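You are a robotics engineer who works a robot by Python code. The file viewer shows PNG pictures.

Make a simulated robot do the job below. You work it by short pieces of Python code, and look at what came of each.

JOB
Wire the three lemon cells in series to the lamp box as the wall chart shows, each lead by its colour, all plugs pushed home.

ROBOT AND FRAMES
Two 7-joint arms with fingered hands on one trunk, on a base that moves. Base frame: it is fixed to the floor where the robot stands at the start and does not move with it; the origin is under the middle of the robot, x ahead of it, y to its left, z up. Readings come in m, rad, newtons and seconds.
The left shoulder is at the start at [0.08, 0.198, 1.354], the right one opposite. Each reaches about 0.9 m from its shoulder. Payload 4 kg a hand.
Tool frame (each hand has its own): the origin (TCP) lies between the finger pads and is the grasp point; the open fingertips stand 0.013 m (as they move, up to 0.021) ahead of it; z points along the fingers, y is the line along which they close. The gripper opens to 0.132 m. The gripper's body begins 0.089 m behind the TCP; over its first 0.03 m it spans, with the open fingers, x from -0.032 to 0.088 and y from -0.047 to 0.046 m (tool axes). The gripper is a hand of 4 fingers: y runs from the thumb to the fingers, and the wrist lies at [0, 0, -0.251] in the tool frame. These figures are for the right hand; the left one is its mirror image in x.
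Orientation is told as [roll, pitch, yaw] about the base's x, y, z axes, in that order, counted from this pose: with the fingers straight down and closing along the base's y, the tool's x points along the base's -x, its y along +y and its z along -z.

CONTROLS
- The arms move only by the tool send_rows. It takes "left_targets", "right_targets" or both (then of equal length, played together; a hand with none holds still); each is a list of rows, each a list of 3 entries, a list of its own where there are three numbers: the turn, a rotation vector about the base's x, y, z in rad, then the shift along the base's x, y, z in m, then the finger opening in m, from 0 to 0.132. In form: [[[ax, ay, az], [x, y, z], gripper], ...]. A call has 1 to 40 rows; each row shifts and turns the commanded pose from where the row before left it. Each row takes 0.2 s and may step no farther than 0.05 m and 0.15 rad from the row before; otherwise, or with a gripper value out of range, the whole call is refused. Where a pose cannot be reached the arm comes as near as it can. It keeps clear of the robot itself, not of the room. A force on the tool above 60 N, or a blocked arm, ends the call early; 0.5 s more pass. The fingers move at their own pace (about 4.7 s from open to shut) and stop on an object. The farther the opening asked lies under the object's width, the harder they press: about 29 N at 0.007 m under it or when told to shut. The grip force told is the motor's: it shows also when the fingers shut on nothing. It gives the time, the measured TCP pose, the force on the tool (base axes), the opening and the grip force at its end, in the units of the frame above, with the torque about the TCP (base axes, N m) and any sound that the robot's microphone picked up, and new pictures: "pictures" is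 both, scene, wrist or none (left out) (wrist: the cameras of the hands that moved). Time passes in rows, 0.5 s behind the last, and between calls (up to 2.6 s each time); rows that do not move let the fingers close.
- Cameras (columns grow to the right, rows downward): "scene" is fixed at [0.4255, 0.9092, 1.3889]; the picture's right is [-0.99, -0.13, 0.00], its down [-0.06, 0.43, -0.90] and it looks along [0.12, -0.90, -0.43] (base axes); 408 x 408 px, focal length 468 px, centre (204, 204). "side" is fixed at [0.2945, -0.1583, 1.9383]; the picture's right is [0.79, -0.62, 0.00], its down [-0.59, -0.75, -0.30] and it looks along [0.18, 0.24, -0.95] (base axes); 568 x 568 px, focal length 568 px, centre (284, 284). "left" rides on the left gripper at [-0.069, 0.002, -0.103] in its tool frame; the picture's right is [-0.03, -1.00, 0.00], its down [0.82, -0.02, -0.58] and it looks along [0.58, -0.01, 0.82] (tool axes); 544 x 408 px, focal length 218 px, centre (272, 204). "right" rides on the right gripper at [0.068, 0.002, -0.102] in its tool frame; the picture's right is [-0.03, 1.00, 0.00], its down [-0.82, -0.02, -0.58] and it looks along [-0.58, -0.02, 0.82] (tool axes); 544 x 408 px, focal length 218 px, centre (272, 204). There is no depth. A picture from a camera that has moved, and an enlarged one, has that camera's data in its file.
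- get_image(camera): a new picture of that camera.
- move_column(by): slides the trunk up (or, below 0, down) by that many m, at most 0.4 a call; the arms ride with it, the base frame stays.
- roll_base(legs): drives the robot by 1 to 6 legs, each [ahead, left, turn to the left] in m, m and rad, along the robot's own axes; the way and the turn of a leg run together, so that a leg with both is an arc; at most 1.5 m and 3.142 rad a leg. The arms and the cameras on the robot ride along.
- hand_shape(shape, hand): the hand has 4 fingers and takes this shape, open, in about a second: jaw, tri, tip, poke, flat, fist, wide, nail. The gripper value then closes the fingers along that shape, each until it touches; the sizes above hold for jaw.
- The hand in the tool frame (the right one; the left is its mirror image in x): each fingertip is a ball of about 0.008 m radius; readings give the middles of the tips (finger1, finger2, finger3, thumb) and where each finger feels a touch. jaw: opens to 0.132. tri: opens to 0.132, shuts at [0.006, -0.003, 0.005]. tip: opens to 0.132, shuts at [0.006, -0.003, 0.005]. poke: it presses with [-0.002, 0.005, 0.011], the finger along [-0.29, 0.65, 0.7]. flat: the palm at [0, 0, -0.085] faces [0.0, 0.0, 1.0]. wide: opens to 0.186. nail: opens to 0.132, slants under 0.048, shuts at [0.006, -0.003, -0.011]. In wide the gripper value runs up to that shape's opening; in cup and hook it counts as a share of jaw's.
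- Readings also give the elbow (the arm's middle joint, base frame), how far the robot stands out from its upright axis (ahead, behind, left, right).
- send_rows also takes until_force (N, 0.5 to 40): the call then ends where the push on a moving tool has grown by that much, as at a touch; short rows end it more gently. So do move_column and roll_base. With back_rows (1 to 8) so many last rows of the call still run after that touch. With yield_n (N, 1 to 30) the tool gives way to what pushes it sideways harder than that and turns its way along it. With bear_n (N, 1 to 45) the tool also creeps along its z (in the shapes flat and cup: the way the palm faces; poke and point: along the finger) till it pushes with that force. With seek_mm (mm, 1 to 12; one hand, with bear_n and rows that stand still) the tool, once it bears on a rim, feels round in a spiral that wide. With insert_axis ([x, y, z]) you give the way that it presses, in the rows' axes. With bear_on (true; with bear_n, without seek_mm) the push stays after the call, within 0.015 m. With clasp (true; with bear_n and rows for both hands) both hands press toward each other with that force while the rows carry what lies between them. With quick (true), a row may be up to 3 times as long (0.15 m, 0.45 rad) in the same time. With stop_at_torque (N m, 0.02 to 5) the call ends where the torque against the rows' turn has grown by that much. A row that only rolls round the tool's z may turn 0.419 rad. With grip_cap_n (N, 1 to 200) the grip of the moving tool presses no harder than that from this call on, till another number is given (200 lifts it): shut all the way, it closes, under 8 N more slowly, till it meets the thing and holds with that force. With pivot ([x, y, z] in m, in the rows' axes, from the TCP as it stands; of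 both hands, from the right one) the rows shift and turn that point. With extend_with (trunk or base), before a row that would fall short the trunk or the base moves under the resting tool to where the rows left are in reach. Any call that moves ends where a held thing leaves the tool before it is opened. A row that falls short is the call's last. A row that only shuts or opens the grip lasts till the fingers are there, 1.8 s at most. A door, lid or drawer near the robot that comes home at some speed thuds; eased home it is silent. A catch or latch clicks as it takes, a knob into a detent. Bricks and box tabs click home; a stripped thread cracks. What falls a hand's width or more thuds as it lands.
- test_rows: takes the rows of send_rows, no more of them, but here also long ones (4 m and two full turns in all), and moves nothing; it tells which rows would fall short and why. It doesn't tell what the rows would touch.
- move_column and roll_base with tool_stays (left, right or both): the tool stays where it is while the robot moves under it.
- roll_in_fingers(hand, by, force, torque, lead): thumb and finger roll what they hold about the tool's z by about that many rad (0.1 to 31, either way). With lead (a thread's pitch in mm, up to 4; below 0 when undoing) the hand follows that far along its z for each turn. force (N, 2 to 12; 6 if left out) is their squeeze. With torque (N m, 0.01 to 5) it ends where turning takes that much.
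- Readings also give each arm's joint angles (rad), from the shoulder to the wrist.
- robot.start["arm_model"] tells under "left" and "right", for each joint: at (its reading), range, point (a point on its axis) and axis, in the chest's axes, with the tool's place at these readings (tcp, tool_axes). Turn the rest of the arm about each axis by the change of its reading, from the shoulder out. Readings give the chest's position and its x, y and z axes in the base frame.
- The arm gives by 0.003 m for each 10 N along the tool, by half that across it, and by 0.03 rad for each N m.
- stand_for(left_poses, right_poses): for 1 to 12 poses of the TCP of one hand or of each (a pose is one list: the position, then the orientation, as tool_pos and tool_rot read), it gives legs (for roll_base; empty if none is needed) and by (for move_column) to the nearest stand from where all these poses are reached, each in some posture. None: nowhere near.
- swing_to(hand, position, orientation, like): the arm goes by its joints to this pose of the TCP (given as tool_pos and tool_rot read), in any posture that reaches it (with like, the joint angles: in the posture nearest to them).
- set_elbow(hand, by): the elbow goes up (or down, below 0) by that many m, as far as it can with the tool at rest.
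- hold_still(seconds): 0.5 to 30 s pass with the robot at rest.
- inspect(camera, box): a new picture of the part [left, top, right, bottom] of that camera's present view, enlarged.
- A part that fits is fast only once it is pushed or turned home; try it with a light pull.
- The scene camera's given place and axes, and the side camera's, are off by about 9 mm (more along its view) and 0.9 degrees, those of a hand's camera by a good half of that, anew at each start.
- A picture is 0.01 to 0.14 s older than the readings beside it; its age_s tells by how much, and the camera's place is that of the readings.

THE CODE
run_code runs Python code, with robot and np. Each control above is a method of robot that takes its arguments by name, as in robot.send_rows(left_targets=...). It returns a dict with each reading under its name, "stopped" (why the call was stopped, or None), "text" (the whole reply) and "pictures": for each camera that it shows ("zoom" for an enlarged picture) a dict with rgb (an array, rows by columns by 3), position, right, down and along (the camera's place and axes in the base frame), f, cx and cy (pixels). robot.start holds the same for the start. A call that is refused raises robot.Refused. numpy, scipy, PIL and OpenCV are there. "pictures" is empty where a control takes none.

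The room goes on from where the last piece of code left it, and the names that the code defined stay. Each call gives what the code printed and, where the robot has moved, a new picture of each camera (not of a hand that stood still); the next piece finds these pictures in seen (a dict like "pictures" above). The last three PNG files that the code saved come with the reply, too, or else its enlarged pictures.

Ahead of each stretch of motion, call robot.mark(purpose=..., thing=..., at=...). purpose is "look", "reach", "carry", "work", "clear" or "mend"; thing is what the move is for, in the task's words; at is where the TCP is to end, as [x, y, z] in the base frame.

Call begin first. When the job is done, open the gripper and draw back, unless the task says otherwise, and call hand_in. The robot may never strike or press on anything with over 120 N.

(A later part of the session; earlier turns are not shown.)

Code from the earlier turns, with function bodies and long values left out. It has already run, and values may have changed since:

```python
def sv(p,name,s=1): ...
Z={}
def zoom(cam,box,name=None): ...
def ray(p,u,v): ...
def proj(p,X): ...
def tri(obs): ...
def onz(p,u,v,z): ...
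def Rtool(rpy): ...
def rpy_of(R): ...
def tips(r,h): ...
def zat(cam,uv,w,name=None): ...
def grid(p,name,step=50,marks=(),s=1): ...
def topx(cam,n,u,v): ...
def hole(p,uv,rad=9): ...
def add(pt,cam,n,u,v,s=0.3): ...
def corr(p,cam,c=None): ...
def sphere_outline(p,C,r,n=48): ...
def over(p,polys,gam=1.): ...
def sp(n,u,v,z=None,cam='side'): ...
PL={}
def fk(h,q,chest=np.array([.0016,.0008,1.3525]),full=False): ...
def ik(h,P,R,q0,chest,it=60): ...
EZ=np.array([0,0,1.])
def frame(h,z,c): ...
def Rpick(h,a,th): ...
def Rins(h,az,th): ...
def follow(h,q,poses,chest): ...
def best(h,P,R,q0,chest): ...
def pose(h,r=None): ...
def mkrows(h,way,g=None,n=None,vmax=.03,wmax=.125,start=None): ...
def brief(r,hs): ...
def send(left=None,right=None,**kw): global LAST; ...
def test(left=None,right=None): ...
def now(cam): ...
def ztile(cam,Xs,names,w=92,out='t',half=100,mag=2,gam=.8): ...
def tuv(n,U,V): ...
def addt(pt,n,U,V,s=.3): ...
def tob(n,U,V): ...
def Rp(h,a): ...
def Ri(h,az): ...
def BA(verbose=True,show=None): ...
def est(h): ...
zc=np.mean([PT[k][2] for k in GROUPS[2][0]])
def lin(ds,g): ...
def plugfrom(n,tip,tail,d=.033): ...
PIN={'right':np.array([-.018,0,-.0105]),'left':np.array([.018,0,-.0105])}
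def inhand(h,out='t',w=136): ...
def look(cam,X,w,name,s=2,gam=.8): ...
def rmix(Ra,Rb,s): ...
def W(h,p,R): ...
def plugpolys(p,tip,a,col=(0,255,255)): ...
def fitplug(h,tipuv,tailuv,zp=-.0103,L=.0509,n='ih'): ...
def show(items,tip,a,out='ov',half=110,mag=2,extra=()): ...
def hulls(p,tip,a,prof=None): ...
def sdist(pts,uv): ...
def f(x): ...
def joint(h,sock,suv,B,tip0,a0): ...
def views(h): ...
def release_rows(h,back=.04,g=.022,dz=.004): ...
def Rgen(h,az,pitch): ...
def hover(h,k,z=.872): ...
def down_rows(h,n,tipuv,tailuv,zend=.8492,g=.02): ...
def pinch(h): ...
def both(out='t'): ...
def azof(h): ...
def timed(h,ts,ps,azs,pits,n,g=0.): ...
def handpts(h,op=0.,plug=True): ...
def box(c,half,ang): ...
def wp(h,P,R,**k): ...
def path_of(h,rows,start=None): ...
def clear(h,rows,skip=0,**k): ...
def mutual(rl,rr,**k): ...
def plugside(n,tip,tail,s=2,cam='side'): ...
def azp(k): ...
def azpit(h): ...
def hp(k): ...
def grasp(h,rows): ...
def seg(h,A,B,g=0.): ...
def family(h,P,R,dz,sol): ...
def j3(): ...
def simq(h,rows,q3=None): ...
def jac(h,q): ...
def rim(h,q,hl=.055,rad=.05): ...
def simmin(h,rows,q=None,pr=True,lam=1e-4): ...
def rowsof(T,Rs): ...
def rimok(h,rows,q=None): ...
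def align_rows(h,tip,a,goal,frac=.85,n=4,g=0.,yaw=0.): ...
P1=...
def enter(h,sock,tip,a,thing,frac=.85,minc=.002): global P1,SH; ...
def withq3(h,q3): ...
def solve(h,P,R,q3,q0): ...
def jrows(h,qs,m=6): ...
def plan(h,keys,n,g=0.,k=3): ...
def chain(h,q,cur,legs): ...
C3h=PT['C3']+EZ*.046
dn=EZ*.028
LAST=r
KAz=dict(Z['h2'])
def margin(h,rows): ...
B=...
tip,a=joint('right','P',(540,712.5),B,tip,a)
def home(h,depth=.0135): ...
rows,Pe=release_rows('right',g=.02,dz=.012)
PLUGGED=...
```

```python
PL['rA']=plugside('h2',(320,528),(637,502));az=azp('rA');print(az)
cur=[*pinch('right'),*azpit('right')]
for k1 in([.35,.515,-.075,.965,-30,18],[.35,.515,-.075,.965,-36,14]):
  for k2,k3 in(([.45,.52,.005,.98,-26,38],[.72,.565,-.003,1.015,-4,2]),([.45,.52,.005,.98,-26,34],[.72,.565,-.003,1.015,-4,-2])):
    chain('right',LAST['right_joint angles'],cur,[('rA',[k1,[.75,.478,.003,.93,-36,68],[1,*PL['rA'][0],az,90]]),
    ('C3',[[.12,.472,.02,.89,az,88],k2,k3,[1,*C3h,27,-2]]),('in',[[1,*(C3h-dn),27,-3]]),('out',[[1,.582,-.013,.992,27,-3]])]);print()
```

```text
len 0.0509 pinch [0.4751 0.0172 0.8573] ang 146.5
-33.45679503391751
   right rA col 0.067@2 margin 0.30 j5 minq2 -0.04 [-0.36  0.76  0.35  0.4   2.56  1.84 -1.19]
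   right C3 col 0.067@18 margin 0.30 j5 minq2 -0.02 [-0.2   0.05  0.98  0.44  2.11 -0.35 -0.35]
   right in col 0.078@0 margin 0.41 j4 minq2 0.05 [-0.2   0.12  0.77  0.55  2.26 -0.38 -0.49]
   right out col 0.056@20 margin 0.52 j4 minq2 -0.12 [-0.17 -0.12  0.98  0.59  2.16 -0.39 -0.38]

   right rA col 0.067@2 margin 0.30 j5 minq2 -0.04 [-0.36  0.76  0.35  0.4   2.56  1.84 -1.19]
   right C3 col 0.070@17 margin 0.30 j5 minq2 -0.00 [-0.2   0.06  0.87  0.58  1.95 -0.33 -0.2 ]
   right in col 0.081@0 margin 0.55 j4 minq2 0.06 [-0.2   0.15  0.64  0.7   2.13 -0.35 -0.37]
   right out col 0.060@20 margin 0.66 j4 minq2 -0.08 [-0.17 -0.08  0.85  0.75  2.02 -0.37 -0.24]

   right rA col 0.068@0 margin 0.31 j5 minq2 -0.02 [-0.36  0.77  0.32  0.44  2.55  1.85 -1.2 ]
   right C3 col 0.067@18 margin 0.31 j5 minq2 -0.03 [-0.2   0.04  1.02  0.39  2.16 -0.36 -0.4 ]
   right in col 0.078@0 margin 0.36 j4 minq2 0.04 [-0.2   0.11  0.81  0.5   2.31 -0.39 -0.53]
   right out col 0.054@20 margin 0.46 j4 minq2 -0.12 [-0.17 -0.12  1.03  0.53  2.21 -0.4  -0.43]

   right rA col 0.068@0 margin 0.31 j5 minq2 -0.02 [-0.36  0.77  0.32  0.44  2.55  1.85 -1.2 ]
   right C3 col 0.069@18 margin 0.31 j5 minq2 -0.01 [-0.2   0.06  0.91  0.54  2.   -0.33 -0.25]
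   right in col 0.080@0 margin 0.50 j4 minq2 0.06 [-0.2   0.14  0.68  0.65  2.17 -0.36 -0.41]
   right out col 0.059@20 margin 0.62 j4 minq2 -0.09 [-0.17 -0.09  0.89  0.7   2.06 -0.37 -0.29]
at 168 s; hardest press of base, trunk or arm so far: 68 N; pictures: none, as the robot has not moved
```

```python
n=19;a0,p0=azpit('right')
rr,T2,_=timed('right',[0,.35,.75,1],[[.512,-.08,.968],[.479,.003,.93],hp('rA')],[a0,-28,-33,az],[p0,20,68,90],n,.02)
if clear('right',rr,op=.006,plug=False)>.01 and rimok('right',rr)>.03 and mutual(lin([[0,0,0]]*n,0),rr)>.04 and 'every row' in test(right=rr):
    robot.mark(purpose='reach',thing="red lead's free plug",at=T2[-1].round(3).tolist())
    r=send(right=rr)
    c,a=PL['rA'];ztile('right',[c+a*.004],['pright'],w=136,half=170,mag=2,gam=.6,out='pright')
```

```text
right max rot 0.139 max step 0.017
right clear {'bar': (0.0248, 19), 'board': (0.0395, 19), 'lamp': (0.0222, 0), 'table': (0.0245, 19), 'lemon2': (0.0399, 19), 'P': (0.0328, 0)}
right column clearance 0.064 end q [-0.36  0.72  0.46  0.39  2.52  1.92 -1.25]
mutual [0.267 0.263 0.254 0.242 0.23  0.22  0.212 0.205 0.197 0.187 0.176 0.167 0.159 0.154 0.151 0.15  0.149 0.15  0.152 0.154]
TEST every row is in reach
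right fingertips at the last pose, as now bent (base frame): [[0.495, -0.018, 0.882], [0.465, 0.002, 0.882], [0.485, 0.032, 0.882], [0.515, 0.012, 0.882]]
t 172.0 stopped: None
right pos [0.4905, 0.0068, 0.871] rot [0.006, -0.003, 2.552] F [-0.2, -0.2, -0.4] T [0.0, -0.01, 0.01] open 0.0201 grip 0.1 
  tips [[0.0183, 0.018, -0.0119], [-0.0181, 0.0175, -0.0105], [-0.0185, -0.0181, -0.0112], [0.0177, -0.0188, -0.0106]] 
  q [-0.358, 0.733, 0.45, 0.389, 2.52, 1.92, -1.244]
  > right joints allow a turn about the tool's z of: [4.189, -1.745]
  > hardest press of base, trunk or arm so far: 68 N
  > stops so far: 2
at 172 s; hardest press of base, trunk or arm so far: 68 N; pictures: scene, right, side, pright.png
```

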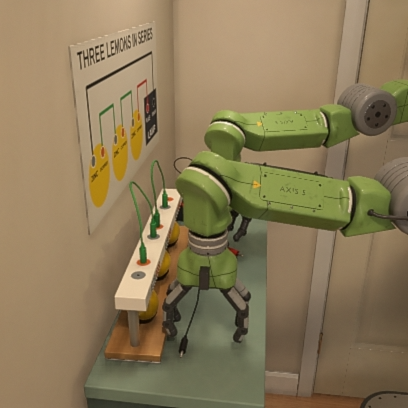

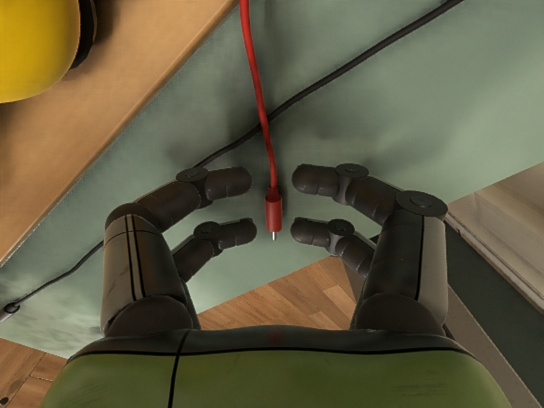

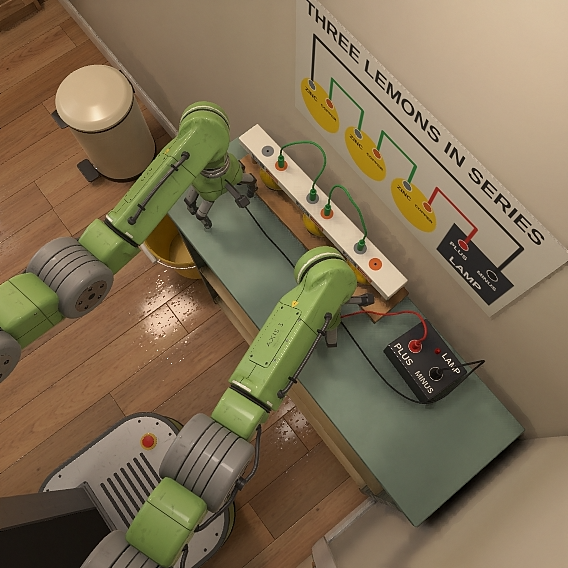

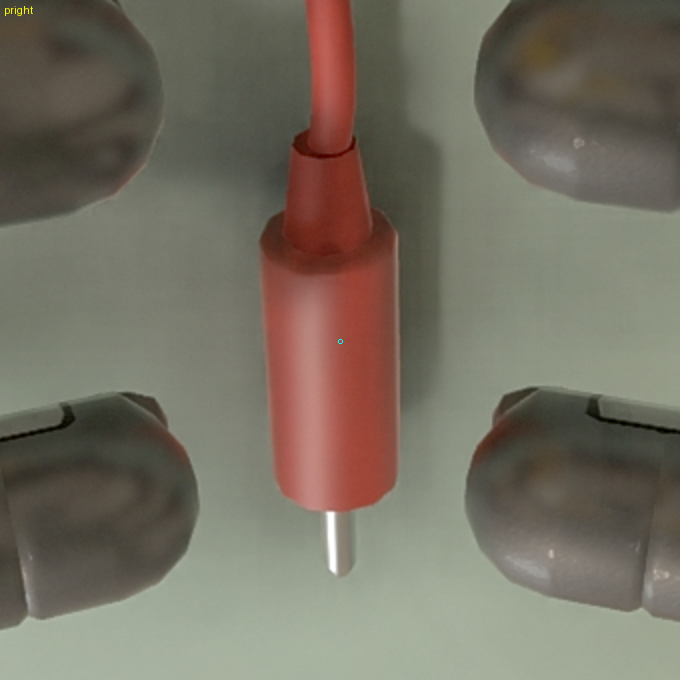

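```python
rows=down_rows('right','pright',(340,574),(324.5,143),zend=.8485);clear('right',rows,op=.006,plug=False)
grasp('right',rows);inhand('right')
```

```text
len 0.0511 pinch [0.475  0.0183 0.8573] ang 146.6
right d [-0.0013 -0.0001 -0.0224] rv [ 0.0033 -0.0058  0.0065]
right clear {'bar': (0.0219, 6), 'board': (0.0323, 6), 'table': (0.001, 6), 'lemon2': (0.0314, 6)}
t 174.0 stopped: None
right pos [0.4891, 0.0069, 0.8467] rot [0.003, 0.004, 2.562] F [-0.4, 0.9, 0.4] T [-0.02, 0.03, 0.02] open 0.0201 grip 0.0 
  tips [[0.0183, 0.018, -0.0119], [-0.0181, 0.0175, -0.0105], [-0.0185, -0.0181, -0.0112], [0.0177, -0.0188, -0.0106]] 
  q [-0.36, 0.737, 0.389, 0.4, 2.553, 1.843, -1.215]
  > right joints allow a turn about the tool's z of: [4.189, -1.745]
  > hardest press of base, trunk or arm so far: 68 N
  > stops so far: 2
t 174.7 stopped: None
right pos [0.4884, 0.007, 0.8463] rot [0.003, 0.004, 2.562] F [0.6, 0.6, 2.7] T [0.06, 0.01, -0.02] open 0.0203 grip 0.0 
  tips [[0.0183, 0.018, -0.0119], [-0.0181, 0.0175, -0.0105], [-0.0185, -0.0181, -0.0112], [0.0177, -0.0188, -0.0106]] 
  q [-0.36, 0.74, 0.386, 0.4, 2.557, 1.84, -1.213]
  > left_mean force: [-0.16, -0.23, 0.05]
  > right_mean force: [0.12, 0.72, 0.79]
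  > right_touch: [[0.0173, 0.0168, -0.0031], -, [-0.0202, -0.016, -0.0034], -]
  > right joints allow a turn about the tool's z of: [4.189, -1.745]
  > hardest press of base, trunk or arm so far: 68 N
  > stops so far: 2
t 176.6 stopped: None
right pos [0.4883, 0.0069, 0.8478] rot [0.003, 0.006, 2.562] F [0.5, -0.7, 2.2] T [0.01, -0.02, -0.02] open 0.0033 grip 4.8 
  tips [[0.0178, 0.0056, -0.0117], [-0.0174, 0.0118, -0.012], [-0.0181, -0.0118, -0.0118], [0.0184, -0.0078, -0.0112]] 
  q [-0.36, 0.733, 0.391, 0.403, 2.553, 1.841, -1.213]
  > left_mean force: [0.4, -0.26, -0.12]
  > right_mean force: [-0.19, -0.65, 1.9]
  > right_touch: [[0.0181, 0.0056, -0.0033], [-0.0184, 0.0061, -0.0106], [-0.0176, -0.0062, -0.011], [0.0175, -0.0082, -0.0028]]
  > right joints allow a turn about the tool's z of: [4.189, -1.745]
  > hardest press of base, trunk or arm so far: 68 N
  > stops so far: 2
at 178 s; hardest press of base, trunk or arm so far: 68 N; pictures: scene, right, side, t.png
```

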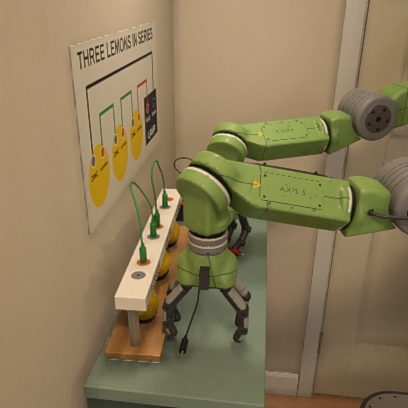

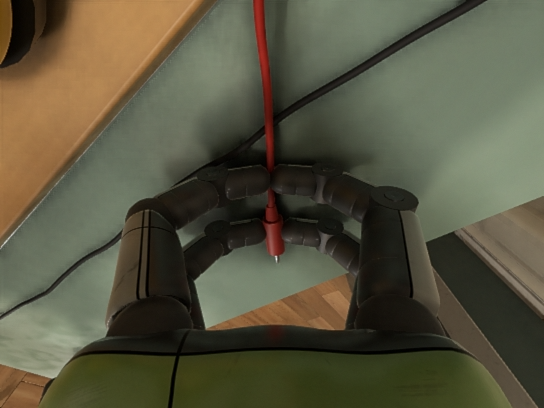

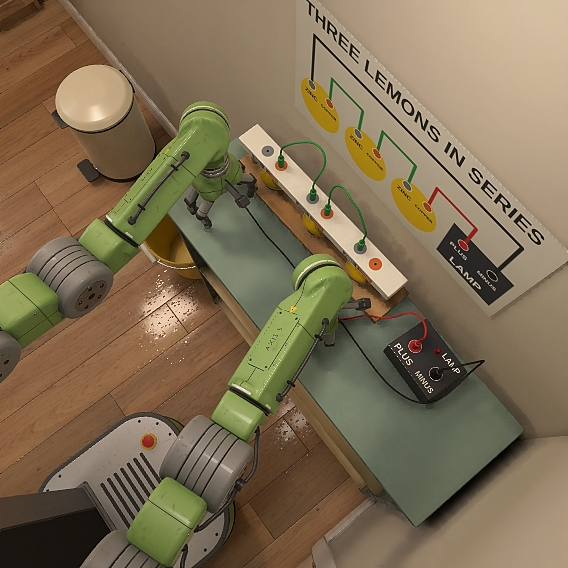

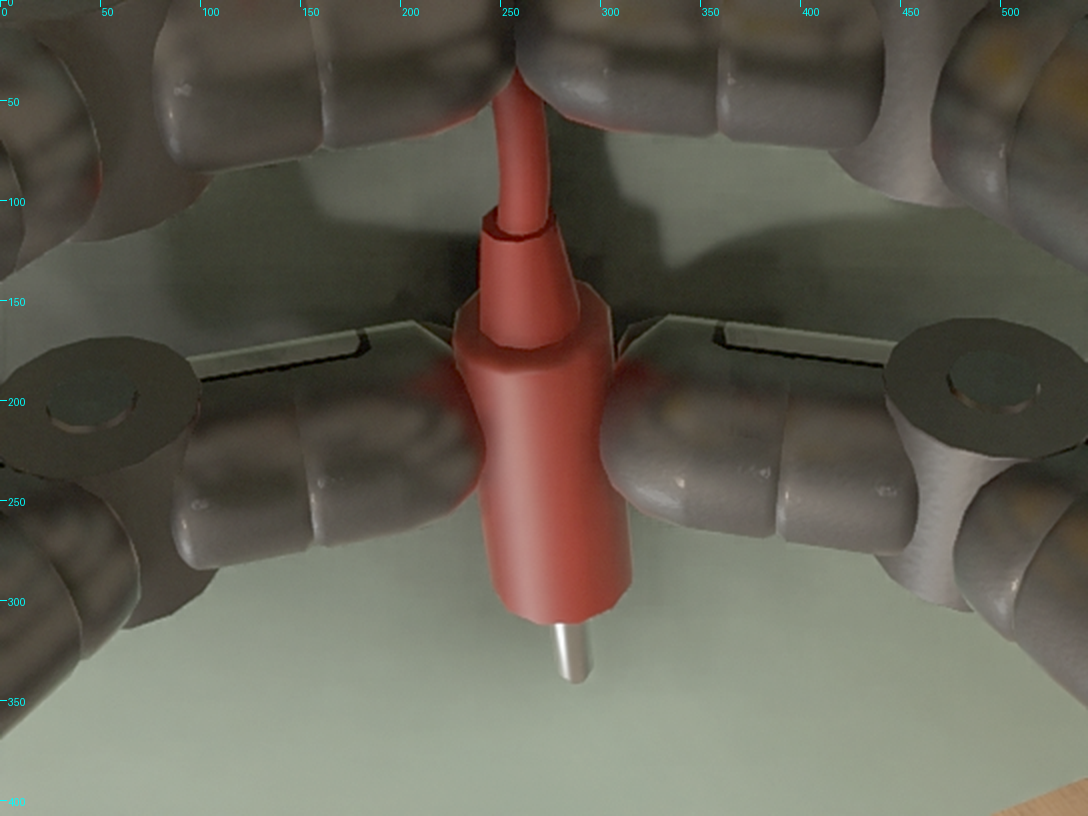

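```python
n=25;ar=azof('right')
V=np.array([[.476,.015,.89,ar,88],[.505,-.008,.985,-28,38],[.562,-.008,1.018,-6,-1],[*C3h,28,-2]])
rr,T2,_=timed('right',[0,.12,.45,.73,1],V[:,:3],[ar,*V[:,3]],[90,*V[:,4]],n)
if clear('right',rr,3)>.005 and rimok('right',rr)>.03 and margin('right',rr)>.1 and mutual(lin([[0,0,0]]*n,0),rr)>.04 and 'every row' in test(right=rr):
    robot.mark(purpose='carry',thing="red plug to lemon 3's COPPER",at=T2[-1].round(3).tolist())
    r=send(right=rr);views('right')
```

```text
right max rot 0.149 max step 0.018
right clear {'bar': (0.0132, 25), 'table': (0.0229, 3), 'Z3': (0.0071, 25)}
right column clearance 0.068 end q [-0.19  0.08  0.88  0.56  1.96 -0.37 -0.21]
  margin 0.31 j5 max joint step 0.20
mutual [0.155 0.155 0.154 0.153 0.153 0.153 0.153 0.152 0.152 0.152 0.153 0.152 0.15  0.149 0.15  0.152 0.155 0.158 0.161 0.164 0.166 0.169 0.172 0.175 0.178 0.179]
TEST every row is in reach
right fingertips at the last pose, as now bent (base frame): [[0.62, 0.0, 1.05], [0.624, -0.005, 1.014], [0.612, 0.016, 1.014], [0.613, 0.012, 1.05]]
t 190.0 stopped: None
right pos [0.6276, 0.0114, 1.0338] rot [3.123, 1.539, 0.474] F [-0.6, 0.0, -0.8] T [0.01, 0.03, 0.01] open 0.0025 grip 5.1 
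  tips [[0.0178, 0.0056, -0.0117], [-0.0186, 0.012, -0.011], [-0.0178, -0.0116, -0.0116], [0.0184, -0.0078, -0.0112]] 
  q [-0.192, 0.068, 0.908, 0.531, 1.979, -0.365, -0.23]
  > right_touch: [-, [-0.0186, 0.0059, -0.011], [-0.0175, -0.0064, -0.01], -]
  > right joints allow a turn about the tool's z of: [3.665, -3.316]
  > hardest press of base, trunk or arm so far: 68 N
  > stops so far: 2
at 190 s; hardest press of base, trunk or arm so far: 68 N; pictures: scene, right, side, t.png, h1.png, h2.png
```

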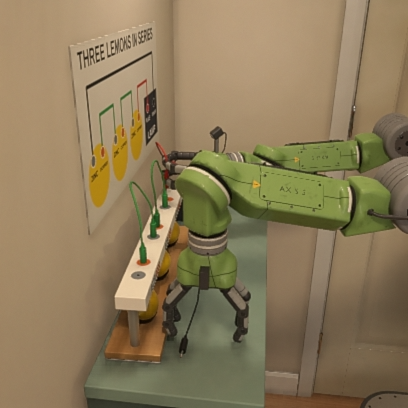

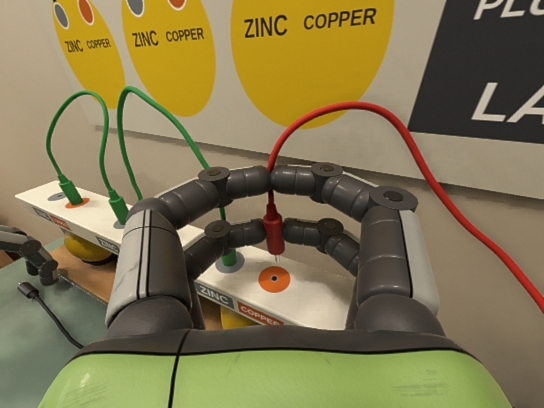

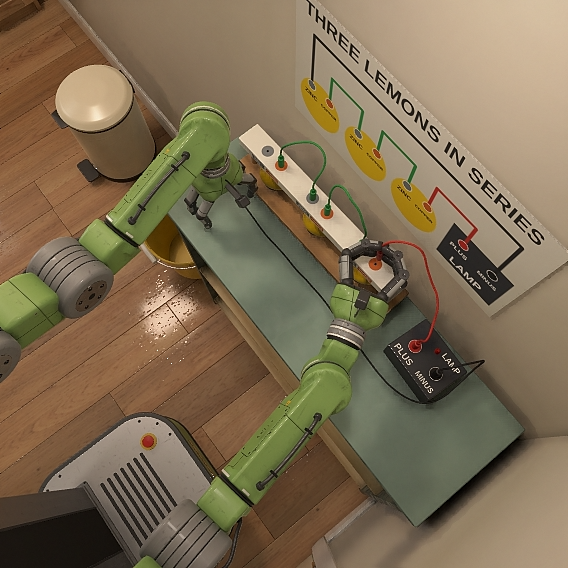

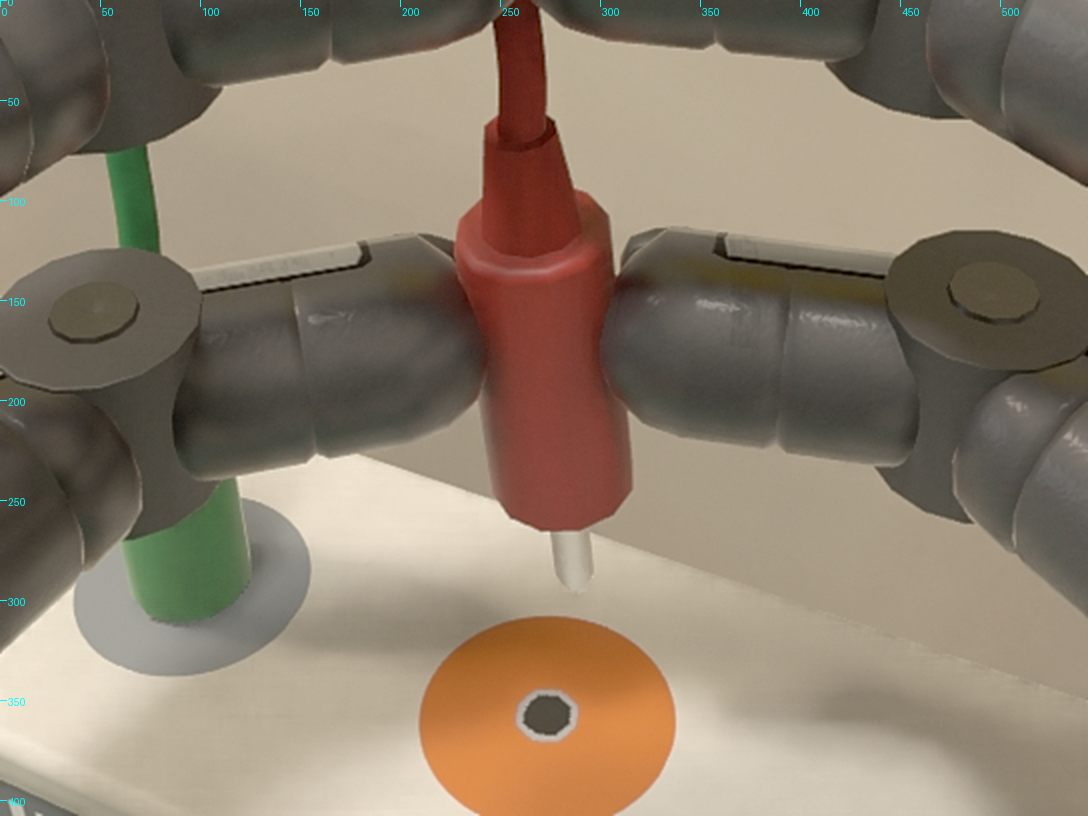

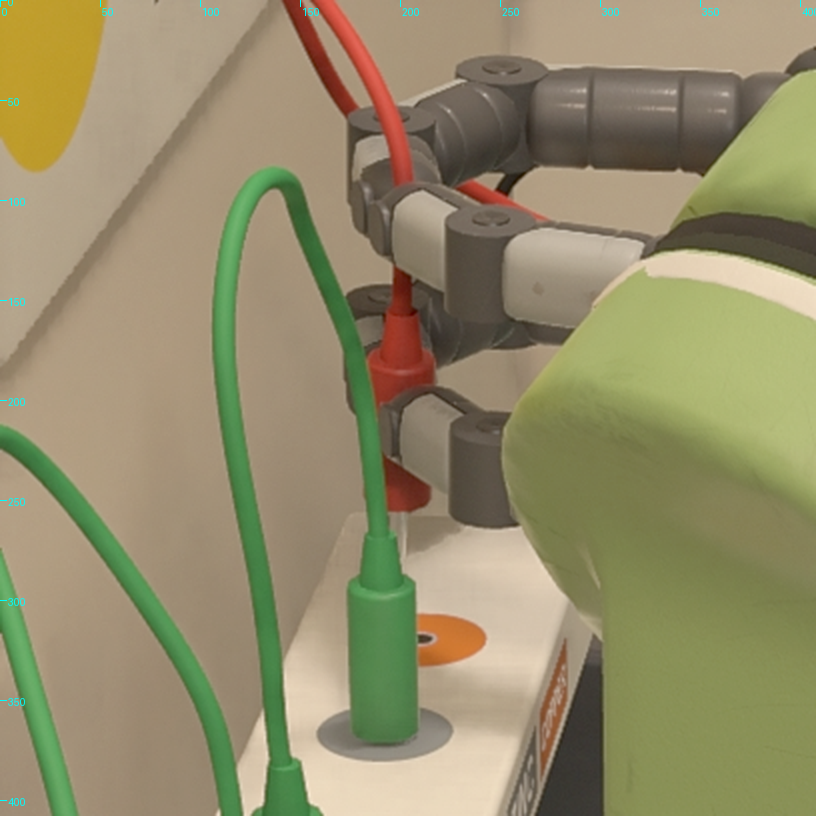

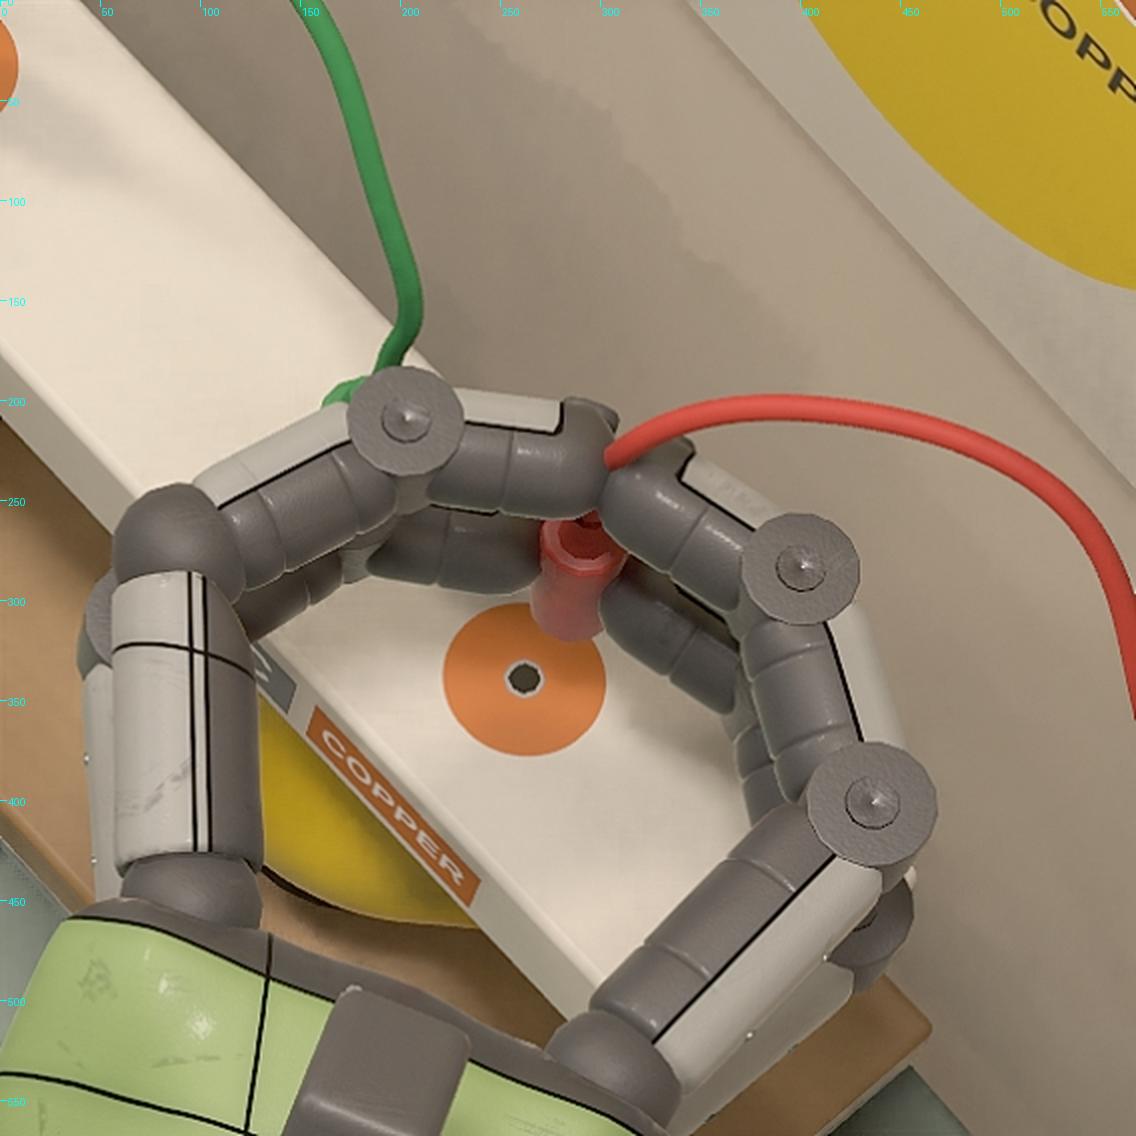

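```python
tip,a=fitplug('right',(288,295),(260,66),L=.0504,zp=-.0103)
B=[('ih',0,577,594),('ih',0,552,545),('ih',0,591,545),('ih',1,457,240),('ih',1,611,230),('ih',1,493,485),('ih',1,633,478),('ih',1,566,532),('ih',1,470,207),('ih',1,596,197),('ih',2,485,132),('ih',2,555,126),('ih',2,482,205),('ih',2,575,195),
('h1',1,368,358),('h1',1,435,358),('h1',1,431,498),('h1',1,400,513),('h1',2,387,315),('h1',2,418,315),('h1',0,408,530),('h2',1,540,535),('h2',1,626,555),('h2',1,531,598),('h2',1,570,641),('h2',1,548,633)]
tip,a=joint('right','C3',(547,715),B,tip,a)
enter('right','C3',tip,a,"red plug into lemon 3's COPPER",(.7,.85))
```

```text
tool tip [-0.0504  0.0032 -0.0109] tail [-0.0001 -0.0004 -0.01  ] axis [-0.9973  0.0712 -0.0182] | world tip [0.6202 0.0052 0.9826] axis [ 0.0458 -0.0568 -0.9973]
res [ 1.4  0.4  0.3 -1.7 -0.5 -0.2 -0.6  0.3  0.7  1.1 -1.5 -1.5  0.5  0.2 -0.3  0.7 -0.8  0.4 -0.8  0.1  0.6  1.  -0.7 -0.9 -1.  -1.2  0.7  0.2  1.  -0.1  0.8
 -0.4]
to socket [-0.0042  0.001  -0.0142] +- [0.0002 0.0001 0.0002] axis [ 0.0536 -0.0543 -0.9971] +- [0.0047 0.0036] off [ 0.0013 -0.0001  0.0009] tool tip [-0.05    0.0033 -0.0104] axis [-0.9973  0.0726 -0.0102]
residual tilt [ 0.0133 -0.0179 -0.9998]
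right clear {'bar': (0.0041, 5), 'Z3': (0.006, 0)}
right column clearance 0.081 end q [-0.19  0.1   0.81  0.56  2.06 -0.37 -0.26]
TEST every row is in reach
right fingertips at the last pose, as now bent (base frame): [[0.618, -0.002, 1.022], [0.621, -0.005, 0.985], [0.609, 0.016, 0.987], [0.612, 0.01, 1.022]]
t 192.6 stopped: None
right pos [0.6246, 0.0092, 1.0139] rot [-1.795, 1.523, 1.838] F [0.1, 0.0, 4.0] T [0.0, 0.04, 0.01] open 0.0025 grip 5.4 
  tips [[0.0179, 0.0068, -0.0102], [-0.0186, 0.012, -0.011], [-0.0178, -0.0116, -0.0116], [0.0179, -0.0077, -0.0111]] 
  q [-0.192, 0.075, 0.864, 0.534, 2.007, -0.368, -0.215]
  > right_touch: [-, [-0.0185, 0.0069, -0.0102], [-0.0187, -0.0066, -0.0104], -]
  > right joints allow a turn about the tool's z of: [3.665, -3.316]
  > hardest press of base, trunk or arm so far: 68 N
  > stops so far: 2
sunk [-0.001  -0.0009 -0.0087]
at 193 s; hardest press of base, trunk or arm so far: 68 N; pictures: scene, right, side, t.png
```

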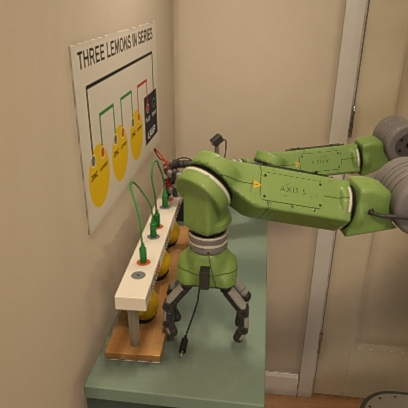

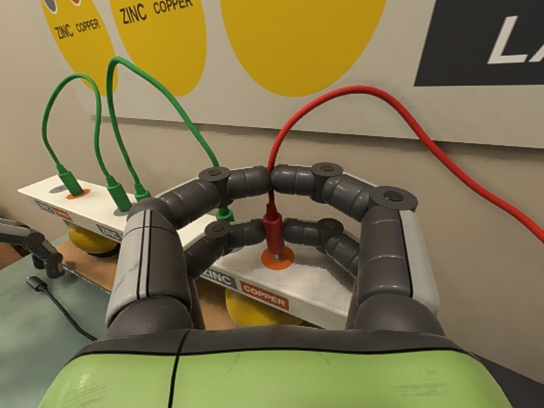

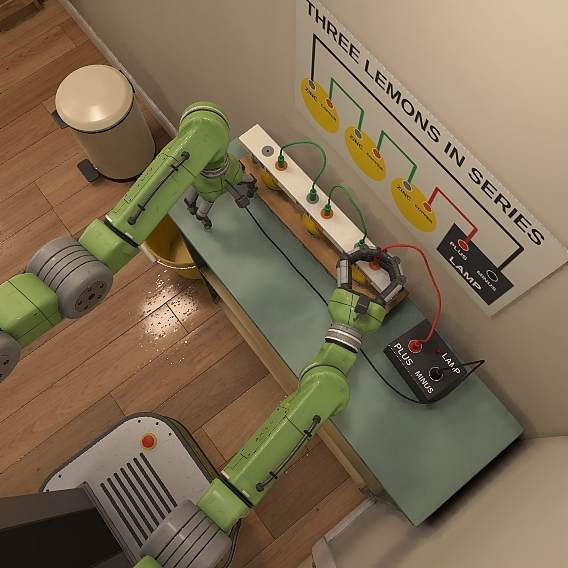

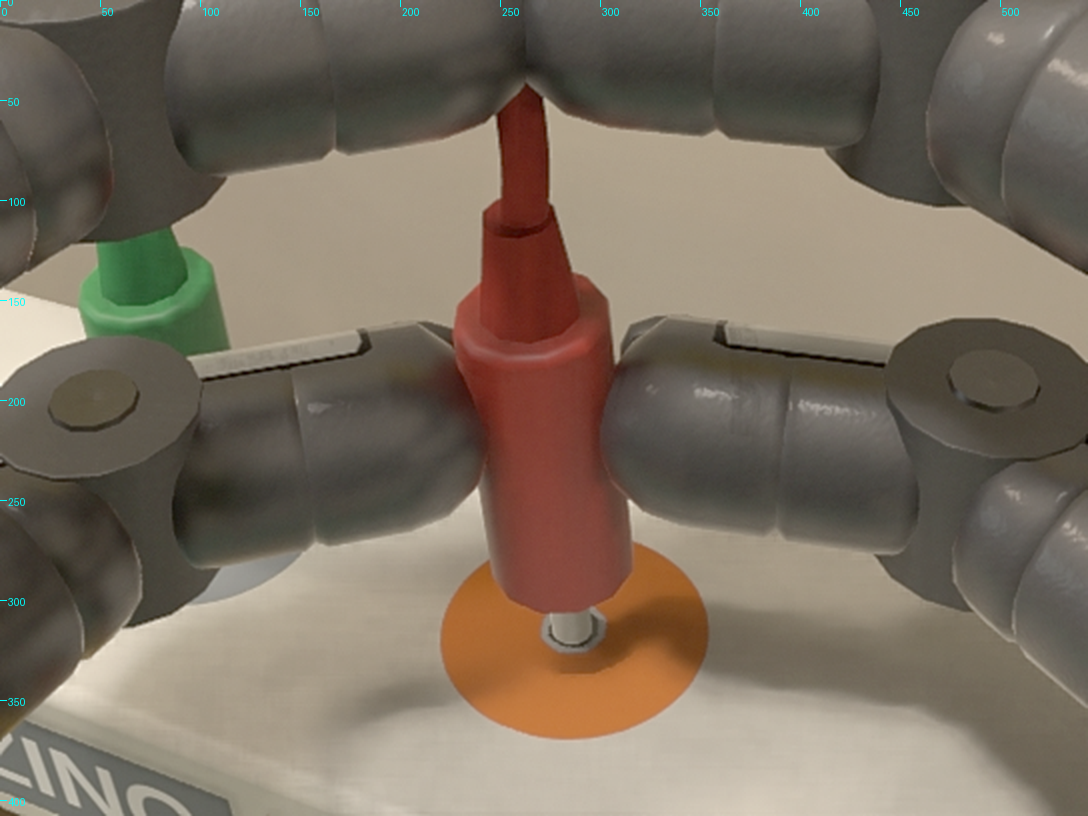

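```python
home('right',.013)
c,a=PL['kA'];ztile('left',[c+a*.004],['pleft'],w=136,half=200,mag=2,gam=.6,out='pleft')
look('scene',PL['kA'][0]+[0,0,.025],90,'h1')
```

```text
t 195.1 stopped: None
right pos [0.6261, 0.0091, 1.0054] rot [-1.855, 1.52, 1.778] F [0.1, 0.8, 7.0] T [-0.06, 0.08, 0.01] open 0.0014 grip 14.2 
  tips [[0.0175, 0.0045, -0.0109], [-0.0179, 0.0107, -0.0122], [-0.0183, -0.0114, -0.0119], [0.0178, -0.0065, -0.0128]] 
  q [-0.19, 0.108, 0.791, 0.564, 2.049, -0.375, -0.257]
  > right_touch: [-, [-0.019, 0.0059, -0.0107], [-0.0179, -0.0065, -0.0105], -]
  > right joints allow a turn about the tool's z of: [3.665, -3.142]
  > heard: snap
  > hardest press of base, trunk or arm so far: 68 N
  > stops so far: 2
sunk [ 0.0003 -0.0011 -0.0172]
t 196.4 stopped: None
right pos [0.6252, 0.0089, 1.0071] rot [-1.764, 1.52, 1.864] F [0.5, 0.0, -2.8] T [0.01, -0.06, 0.01] open 0.0013 grip 13.5 
  tips [[0.0175, 0.0045, -0.0109], [-0.0179, 0.0107, -0.0122], [-0.0183, -0.0114, -0.0119], [0.0178, -0.0065, -0.0128]] 
  q [-0.192, 0.089, 0.819, 0.559, 2.028, -0.37, -0.237]
  > left_mean force: [0.15, 0.03, -0.12]
  > right_mean force: [0.92, 0.67, -2.48]
  > right_touch: [-, [-0.0191, 0.0062, -0.0108], [-0.0183, -0.0058, -0.0106], -]
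  > right joints allow a turn about the tool's z of: [3.665, -3.316]
  > hardest press of base, trunk or arm so far: 68 N
  > stops so far: 2
pull 0.007162091825888138 rose [-0.0004 -0.0007  0.0008]
at 196 s; hardest press of base, trunk or arm so far: 68 N; pictures: scene, right, side, t.png, pleft.png, h1.png
```

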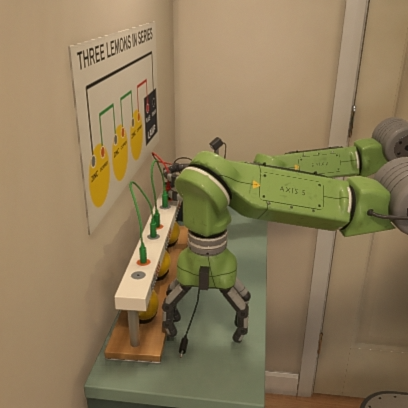

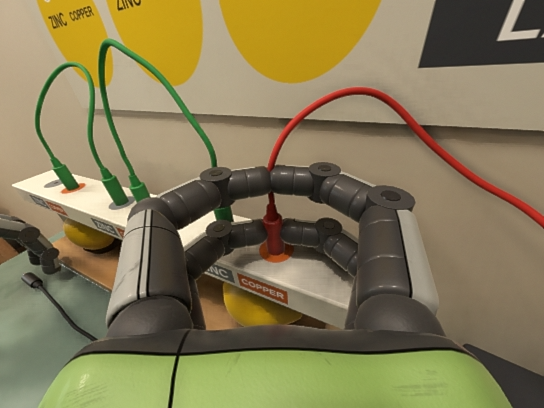

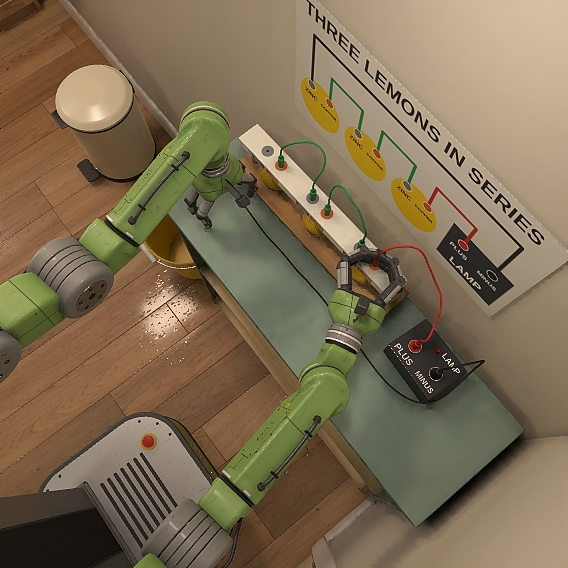

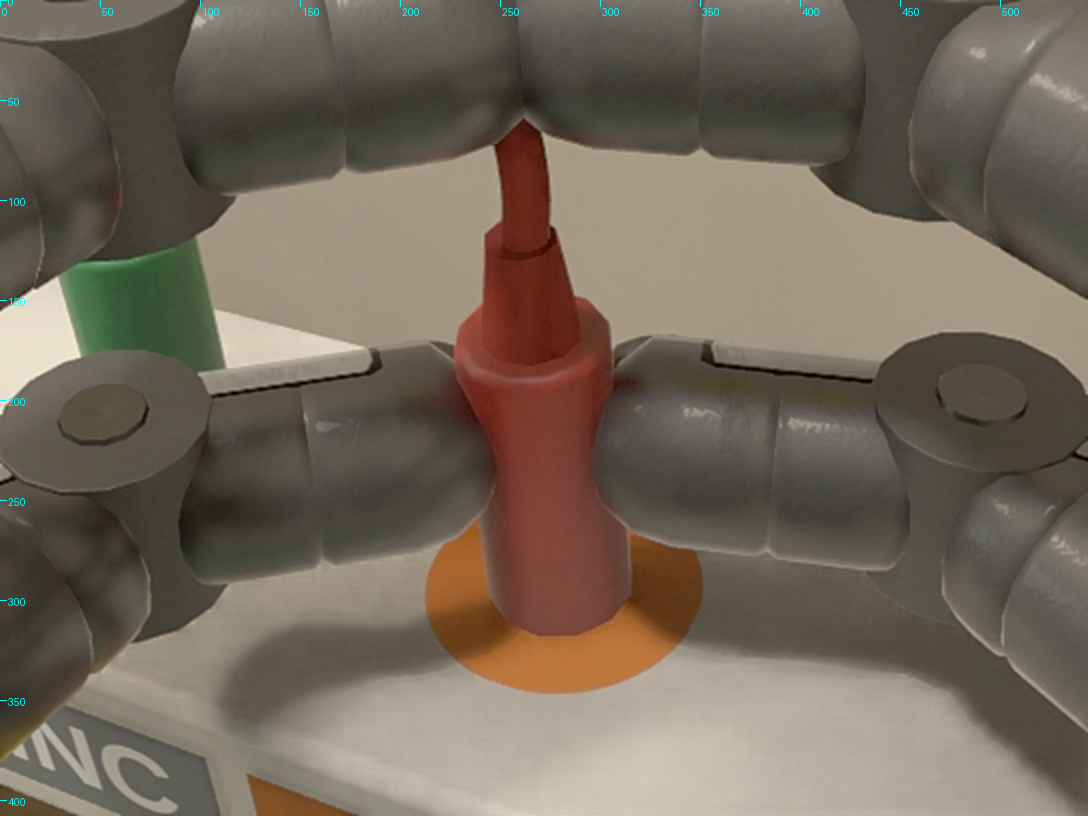

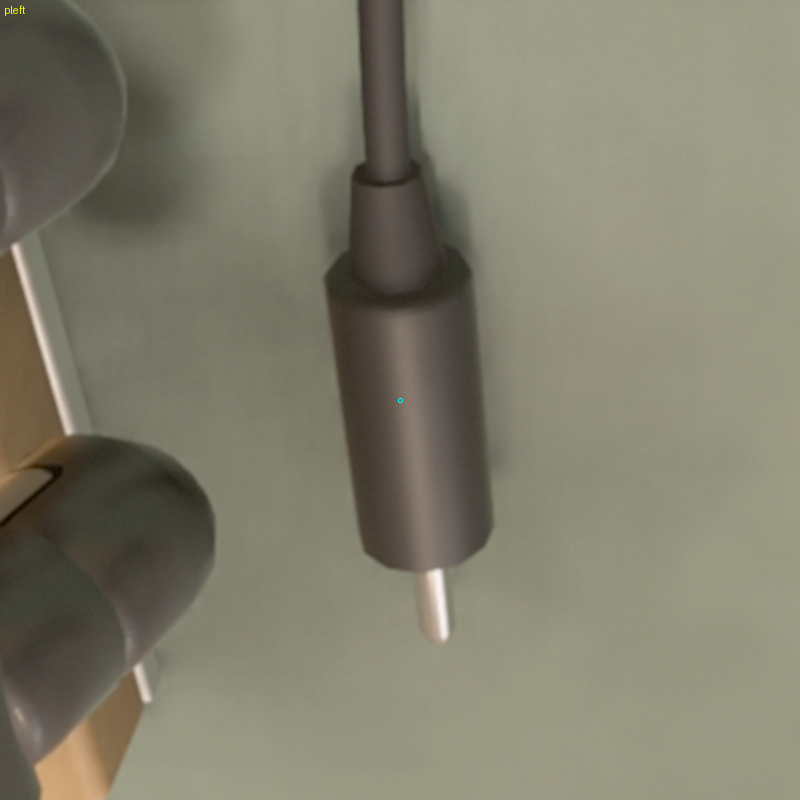

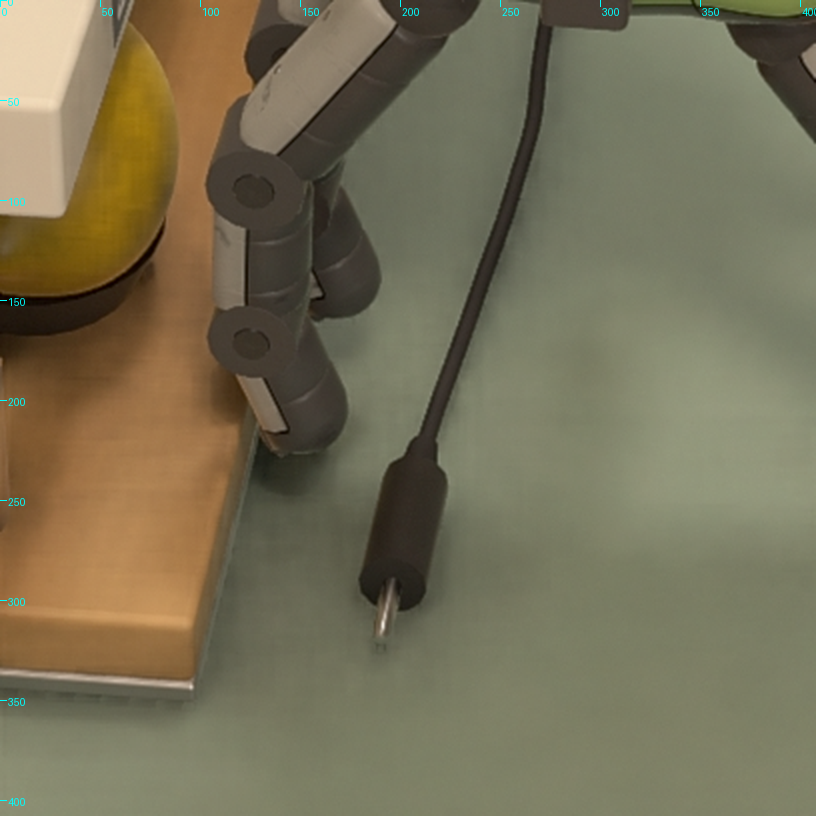

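```python
print('board corner',tri([(corr(Z['h1'],'scene'),95,307.5),(corr(KAz,'side'),256,129)]))
sc_=corr(Z['h1'],'scene');Pl,Rl=est('left');yf=(Pl+Rl@PIN['left'])[1]
def ony(p,u,v,y):
    o,d=ray(p,u,v);return o+d*(y-o[1])/d[1]
print('ball',ony(sc_,152,205,yf),'DIP',ony(sc_,126,171.5,yf+.009),'PIP',ony(sc_,127,95,yf+.01),'tcp',Pl,'plug',ony(sc_,196,292,PL['kA'][0][1]+.019))
plugfrom('pleft',(438,641),(386,172))
def retreat(h,pend,azend,pitend=0):
    rows,Pe=release_rows(h,g=.02);rows=rows[:5];a0,p0=azpit(h);p=pinch(h);u=np.array([np.cos(np.radians(a0)),np.sin(np.radians(a0)),0])
    r2,T,_=timed(h,[0,.4,1],[p-u*.04+EZ*.005,pend],[a0,a0,azend],[p0,p0,pitend],14,.02)
    for x in r2[6:]: x[2]=.07
    return rows+r2,T[-1]
rr,Pe=retreat('right',[.505,-.04,1.015],32,22)
if clear('right',rr,op=.006,plug=False)>.002 and rimok('right',rr)>.03 and margin('right',rr)>.1 and 'every row' in test(right=rr):
    robot.mark(purpose='clear',thing="red plug in lemon 3's COPPER",at=Pe.round(3).tolist())
    r=send(right=rr);PLUGGED+=['C3']
```

```text
board corner (array([0.5593, 0.372 , 0.8698]), [0.0002621234068371916, 0.0002621234068369748])
ball [0.5478 0.3282 0.8793] DIP [0.555  0.3372 0.9009] PIP [0.5535 0.3382 0.9351] tcp [0.4946 0.3102 0.8847] plug [0.5287 0.3468 0.8579]
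len 0.0501 pinch [0.5279 0.3272 0.8573] ang 90.8
right max rot 0.082 max step 0.011
right clear {'bar': (0.0041, 5), 'Z3': (0.0097, 5)}
right column clearance 0.027 end q [-0.11 -0.55  2.04 -0.05  1.13 -0.59  0.62]
at 196 s; hardest press of base, trunk or arm so far: 68 N; pictures: none, as the robot has not moved
```

```python
rr,Pe=retreat('right',[.525,-.03,1.0],32,-2)
if clear('right',rr,op=.006,plug=False)>.002 and rimok('right',rr)>.03 and margin('right',rr)>.1 and 'every row' in test(right=rr):
    robot.mark(purpose='clear',thing="red plug in lemon 3's COPPER",at=Pe.round(3).tolist())
    r=send(right=rr);PLUGGED+=['C3']
```

```text
right max rot 0.016 max step 0.009
right clear {'bar': (0.0041, 5), 'Z3': (0.0097, 5)}
right column clearance 0.025 end q [-0.1  -0.4   1.18  0.73  1.92 -0.54 -0.08]
at 196 s; hardest press of base, trunk or arm so far: 68 N; pictures: none, as the robot has not moved
```

```python
rr,Pe=retreat('right',[.53,-.015,1.0],29,-3)
if clear('right',rr,op=.006,plug=False)>.002 and rimok('right',rr)>.03 and margin('right',rr)>.1 and 'every row' in test(right=rr):
    robot.mark(purpose='clear',thing="red plug in lemon 3's COPPER",at=Pe.round(3).tolist())
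    r=send(right=rr);PLUGGED+=['C3']
```

```text
right max rot 0.010 max step 0.009
right clear {'bar': (0.0041, 5), 'Z3': (0.0097, 5)}
right column clearance 0.033 end q [-0.17 -0.36  1.09  0.79  1.97 -0.41 -0.2 ]
  margin 0.52 j4 max joint step 0.05
TEST every row is in reach
right fingertips at the last pose, as now bent (base frame): [[0.531, -0.02, 1.036], [0.534, -0.025, 1.0], [0.524, -0.006, 1.0], [0.524, -0.011, 1.036]]
t 201.2 stopped: None
right pos [0.5388, -0.0114, 1.0182] rot [-3.07, 1.516, 0.584] F [-0.2, 0.6, -0.1] T [0.0, 0.0, -0.02] open 0.0696 grip 0.0 
  tips [[0.0182, 0.0428, 0.0044], [-0.0185, 0.0424, 0.0037], [-0.0178, -0.0432, 0.0034], [0.0177, -0.0435, 0.0042]] 
  q [-0.169, -0.351, 1.079, 0.787, 1.984, -0.417, -0.199]
  > right joints allow a turn about the tool's z of: [3.665, -3.491]
  > hardest press of base, trunk or arm so far: 68 N
  > stops so far: 2
at 201 s; hardest press of base, trunk or arm so far: 68 N; pictures: scene, right, side
```

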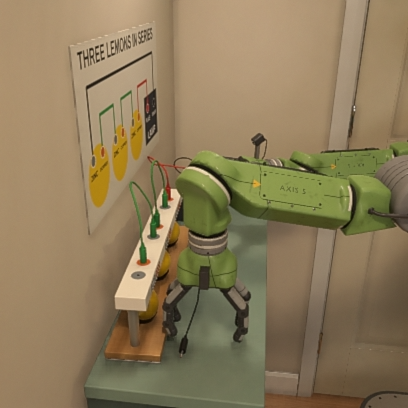

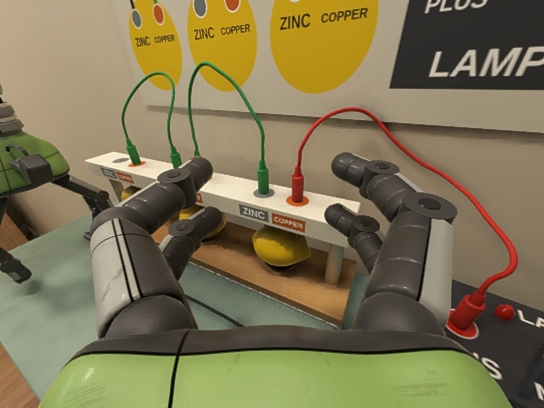

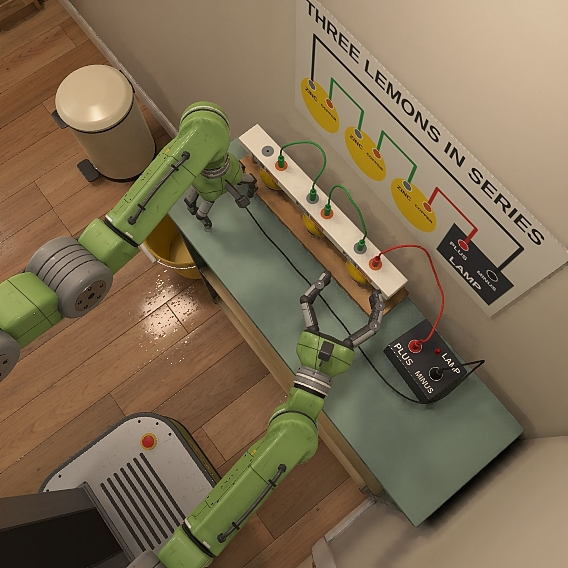

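```python
P,R=est('left');dz=.8646-P[2]
rows=lin([[-.002,0,dz*.15],[-.002,0,dz*.3],[0,0,dz*.3],[0,0,dz*.17],[0,0,dz*.08]],.09)+lin([[-.001,0,0],[-.002,0,0],[-.003,0,0],[-.003,0,0],[-.002,0,0],[-.0015,0,0],[-.0005,0,0]],.052)
robot.mark(purpose='reach',thing="black lead's left plug, slid clear of the lemon board",at=(P+[-.017,0,dz]).round(3).tolist())
r=send(left=rows,until_force=5)
ztile('left',[np.array([.497,.332,zc])],['pleft'],w=136,half=200,mag=2,gam=.6,out='pleft')
look('scene',np.array([.51,.328,.875]),100,'h1')
```

```text
t 205.5 stopped: None
left pos [0.4768, 0.3093, 0.8646] rot [0.003, -0.005, -1.558] F [0.2, 0.0, -0.1] T [0.0, -0.01, 0.0] open 0.0509 grip 0.1 
  tips [[-0.0178, 0.034, -0.0071], [0.0173, 0.0339, -0.0079], [0.0182, -0.0336, -0.0082], [-0.018, -0.0339, -0.0089]] 
  q [0.211, 0.531, 0.37, 0.859, 0.777, -2.187, 0.572]
  > left joints allow a turn about the tool's z of: [3.491, -2.443]
  > hardest press of base, trunk or arm so far: 68 N
  > stops so far: 2
at 206 s; hardest press of base, trunk or arm so far: 68 N; pictures: scene, left, side, pleft.png, h1.png
```

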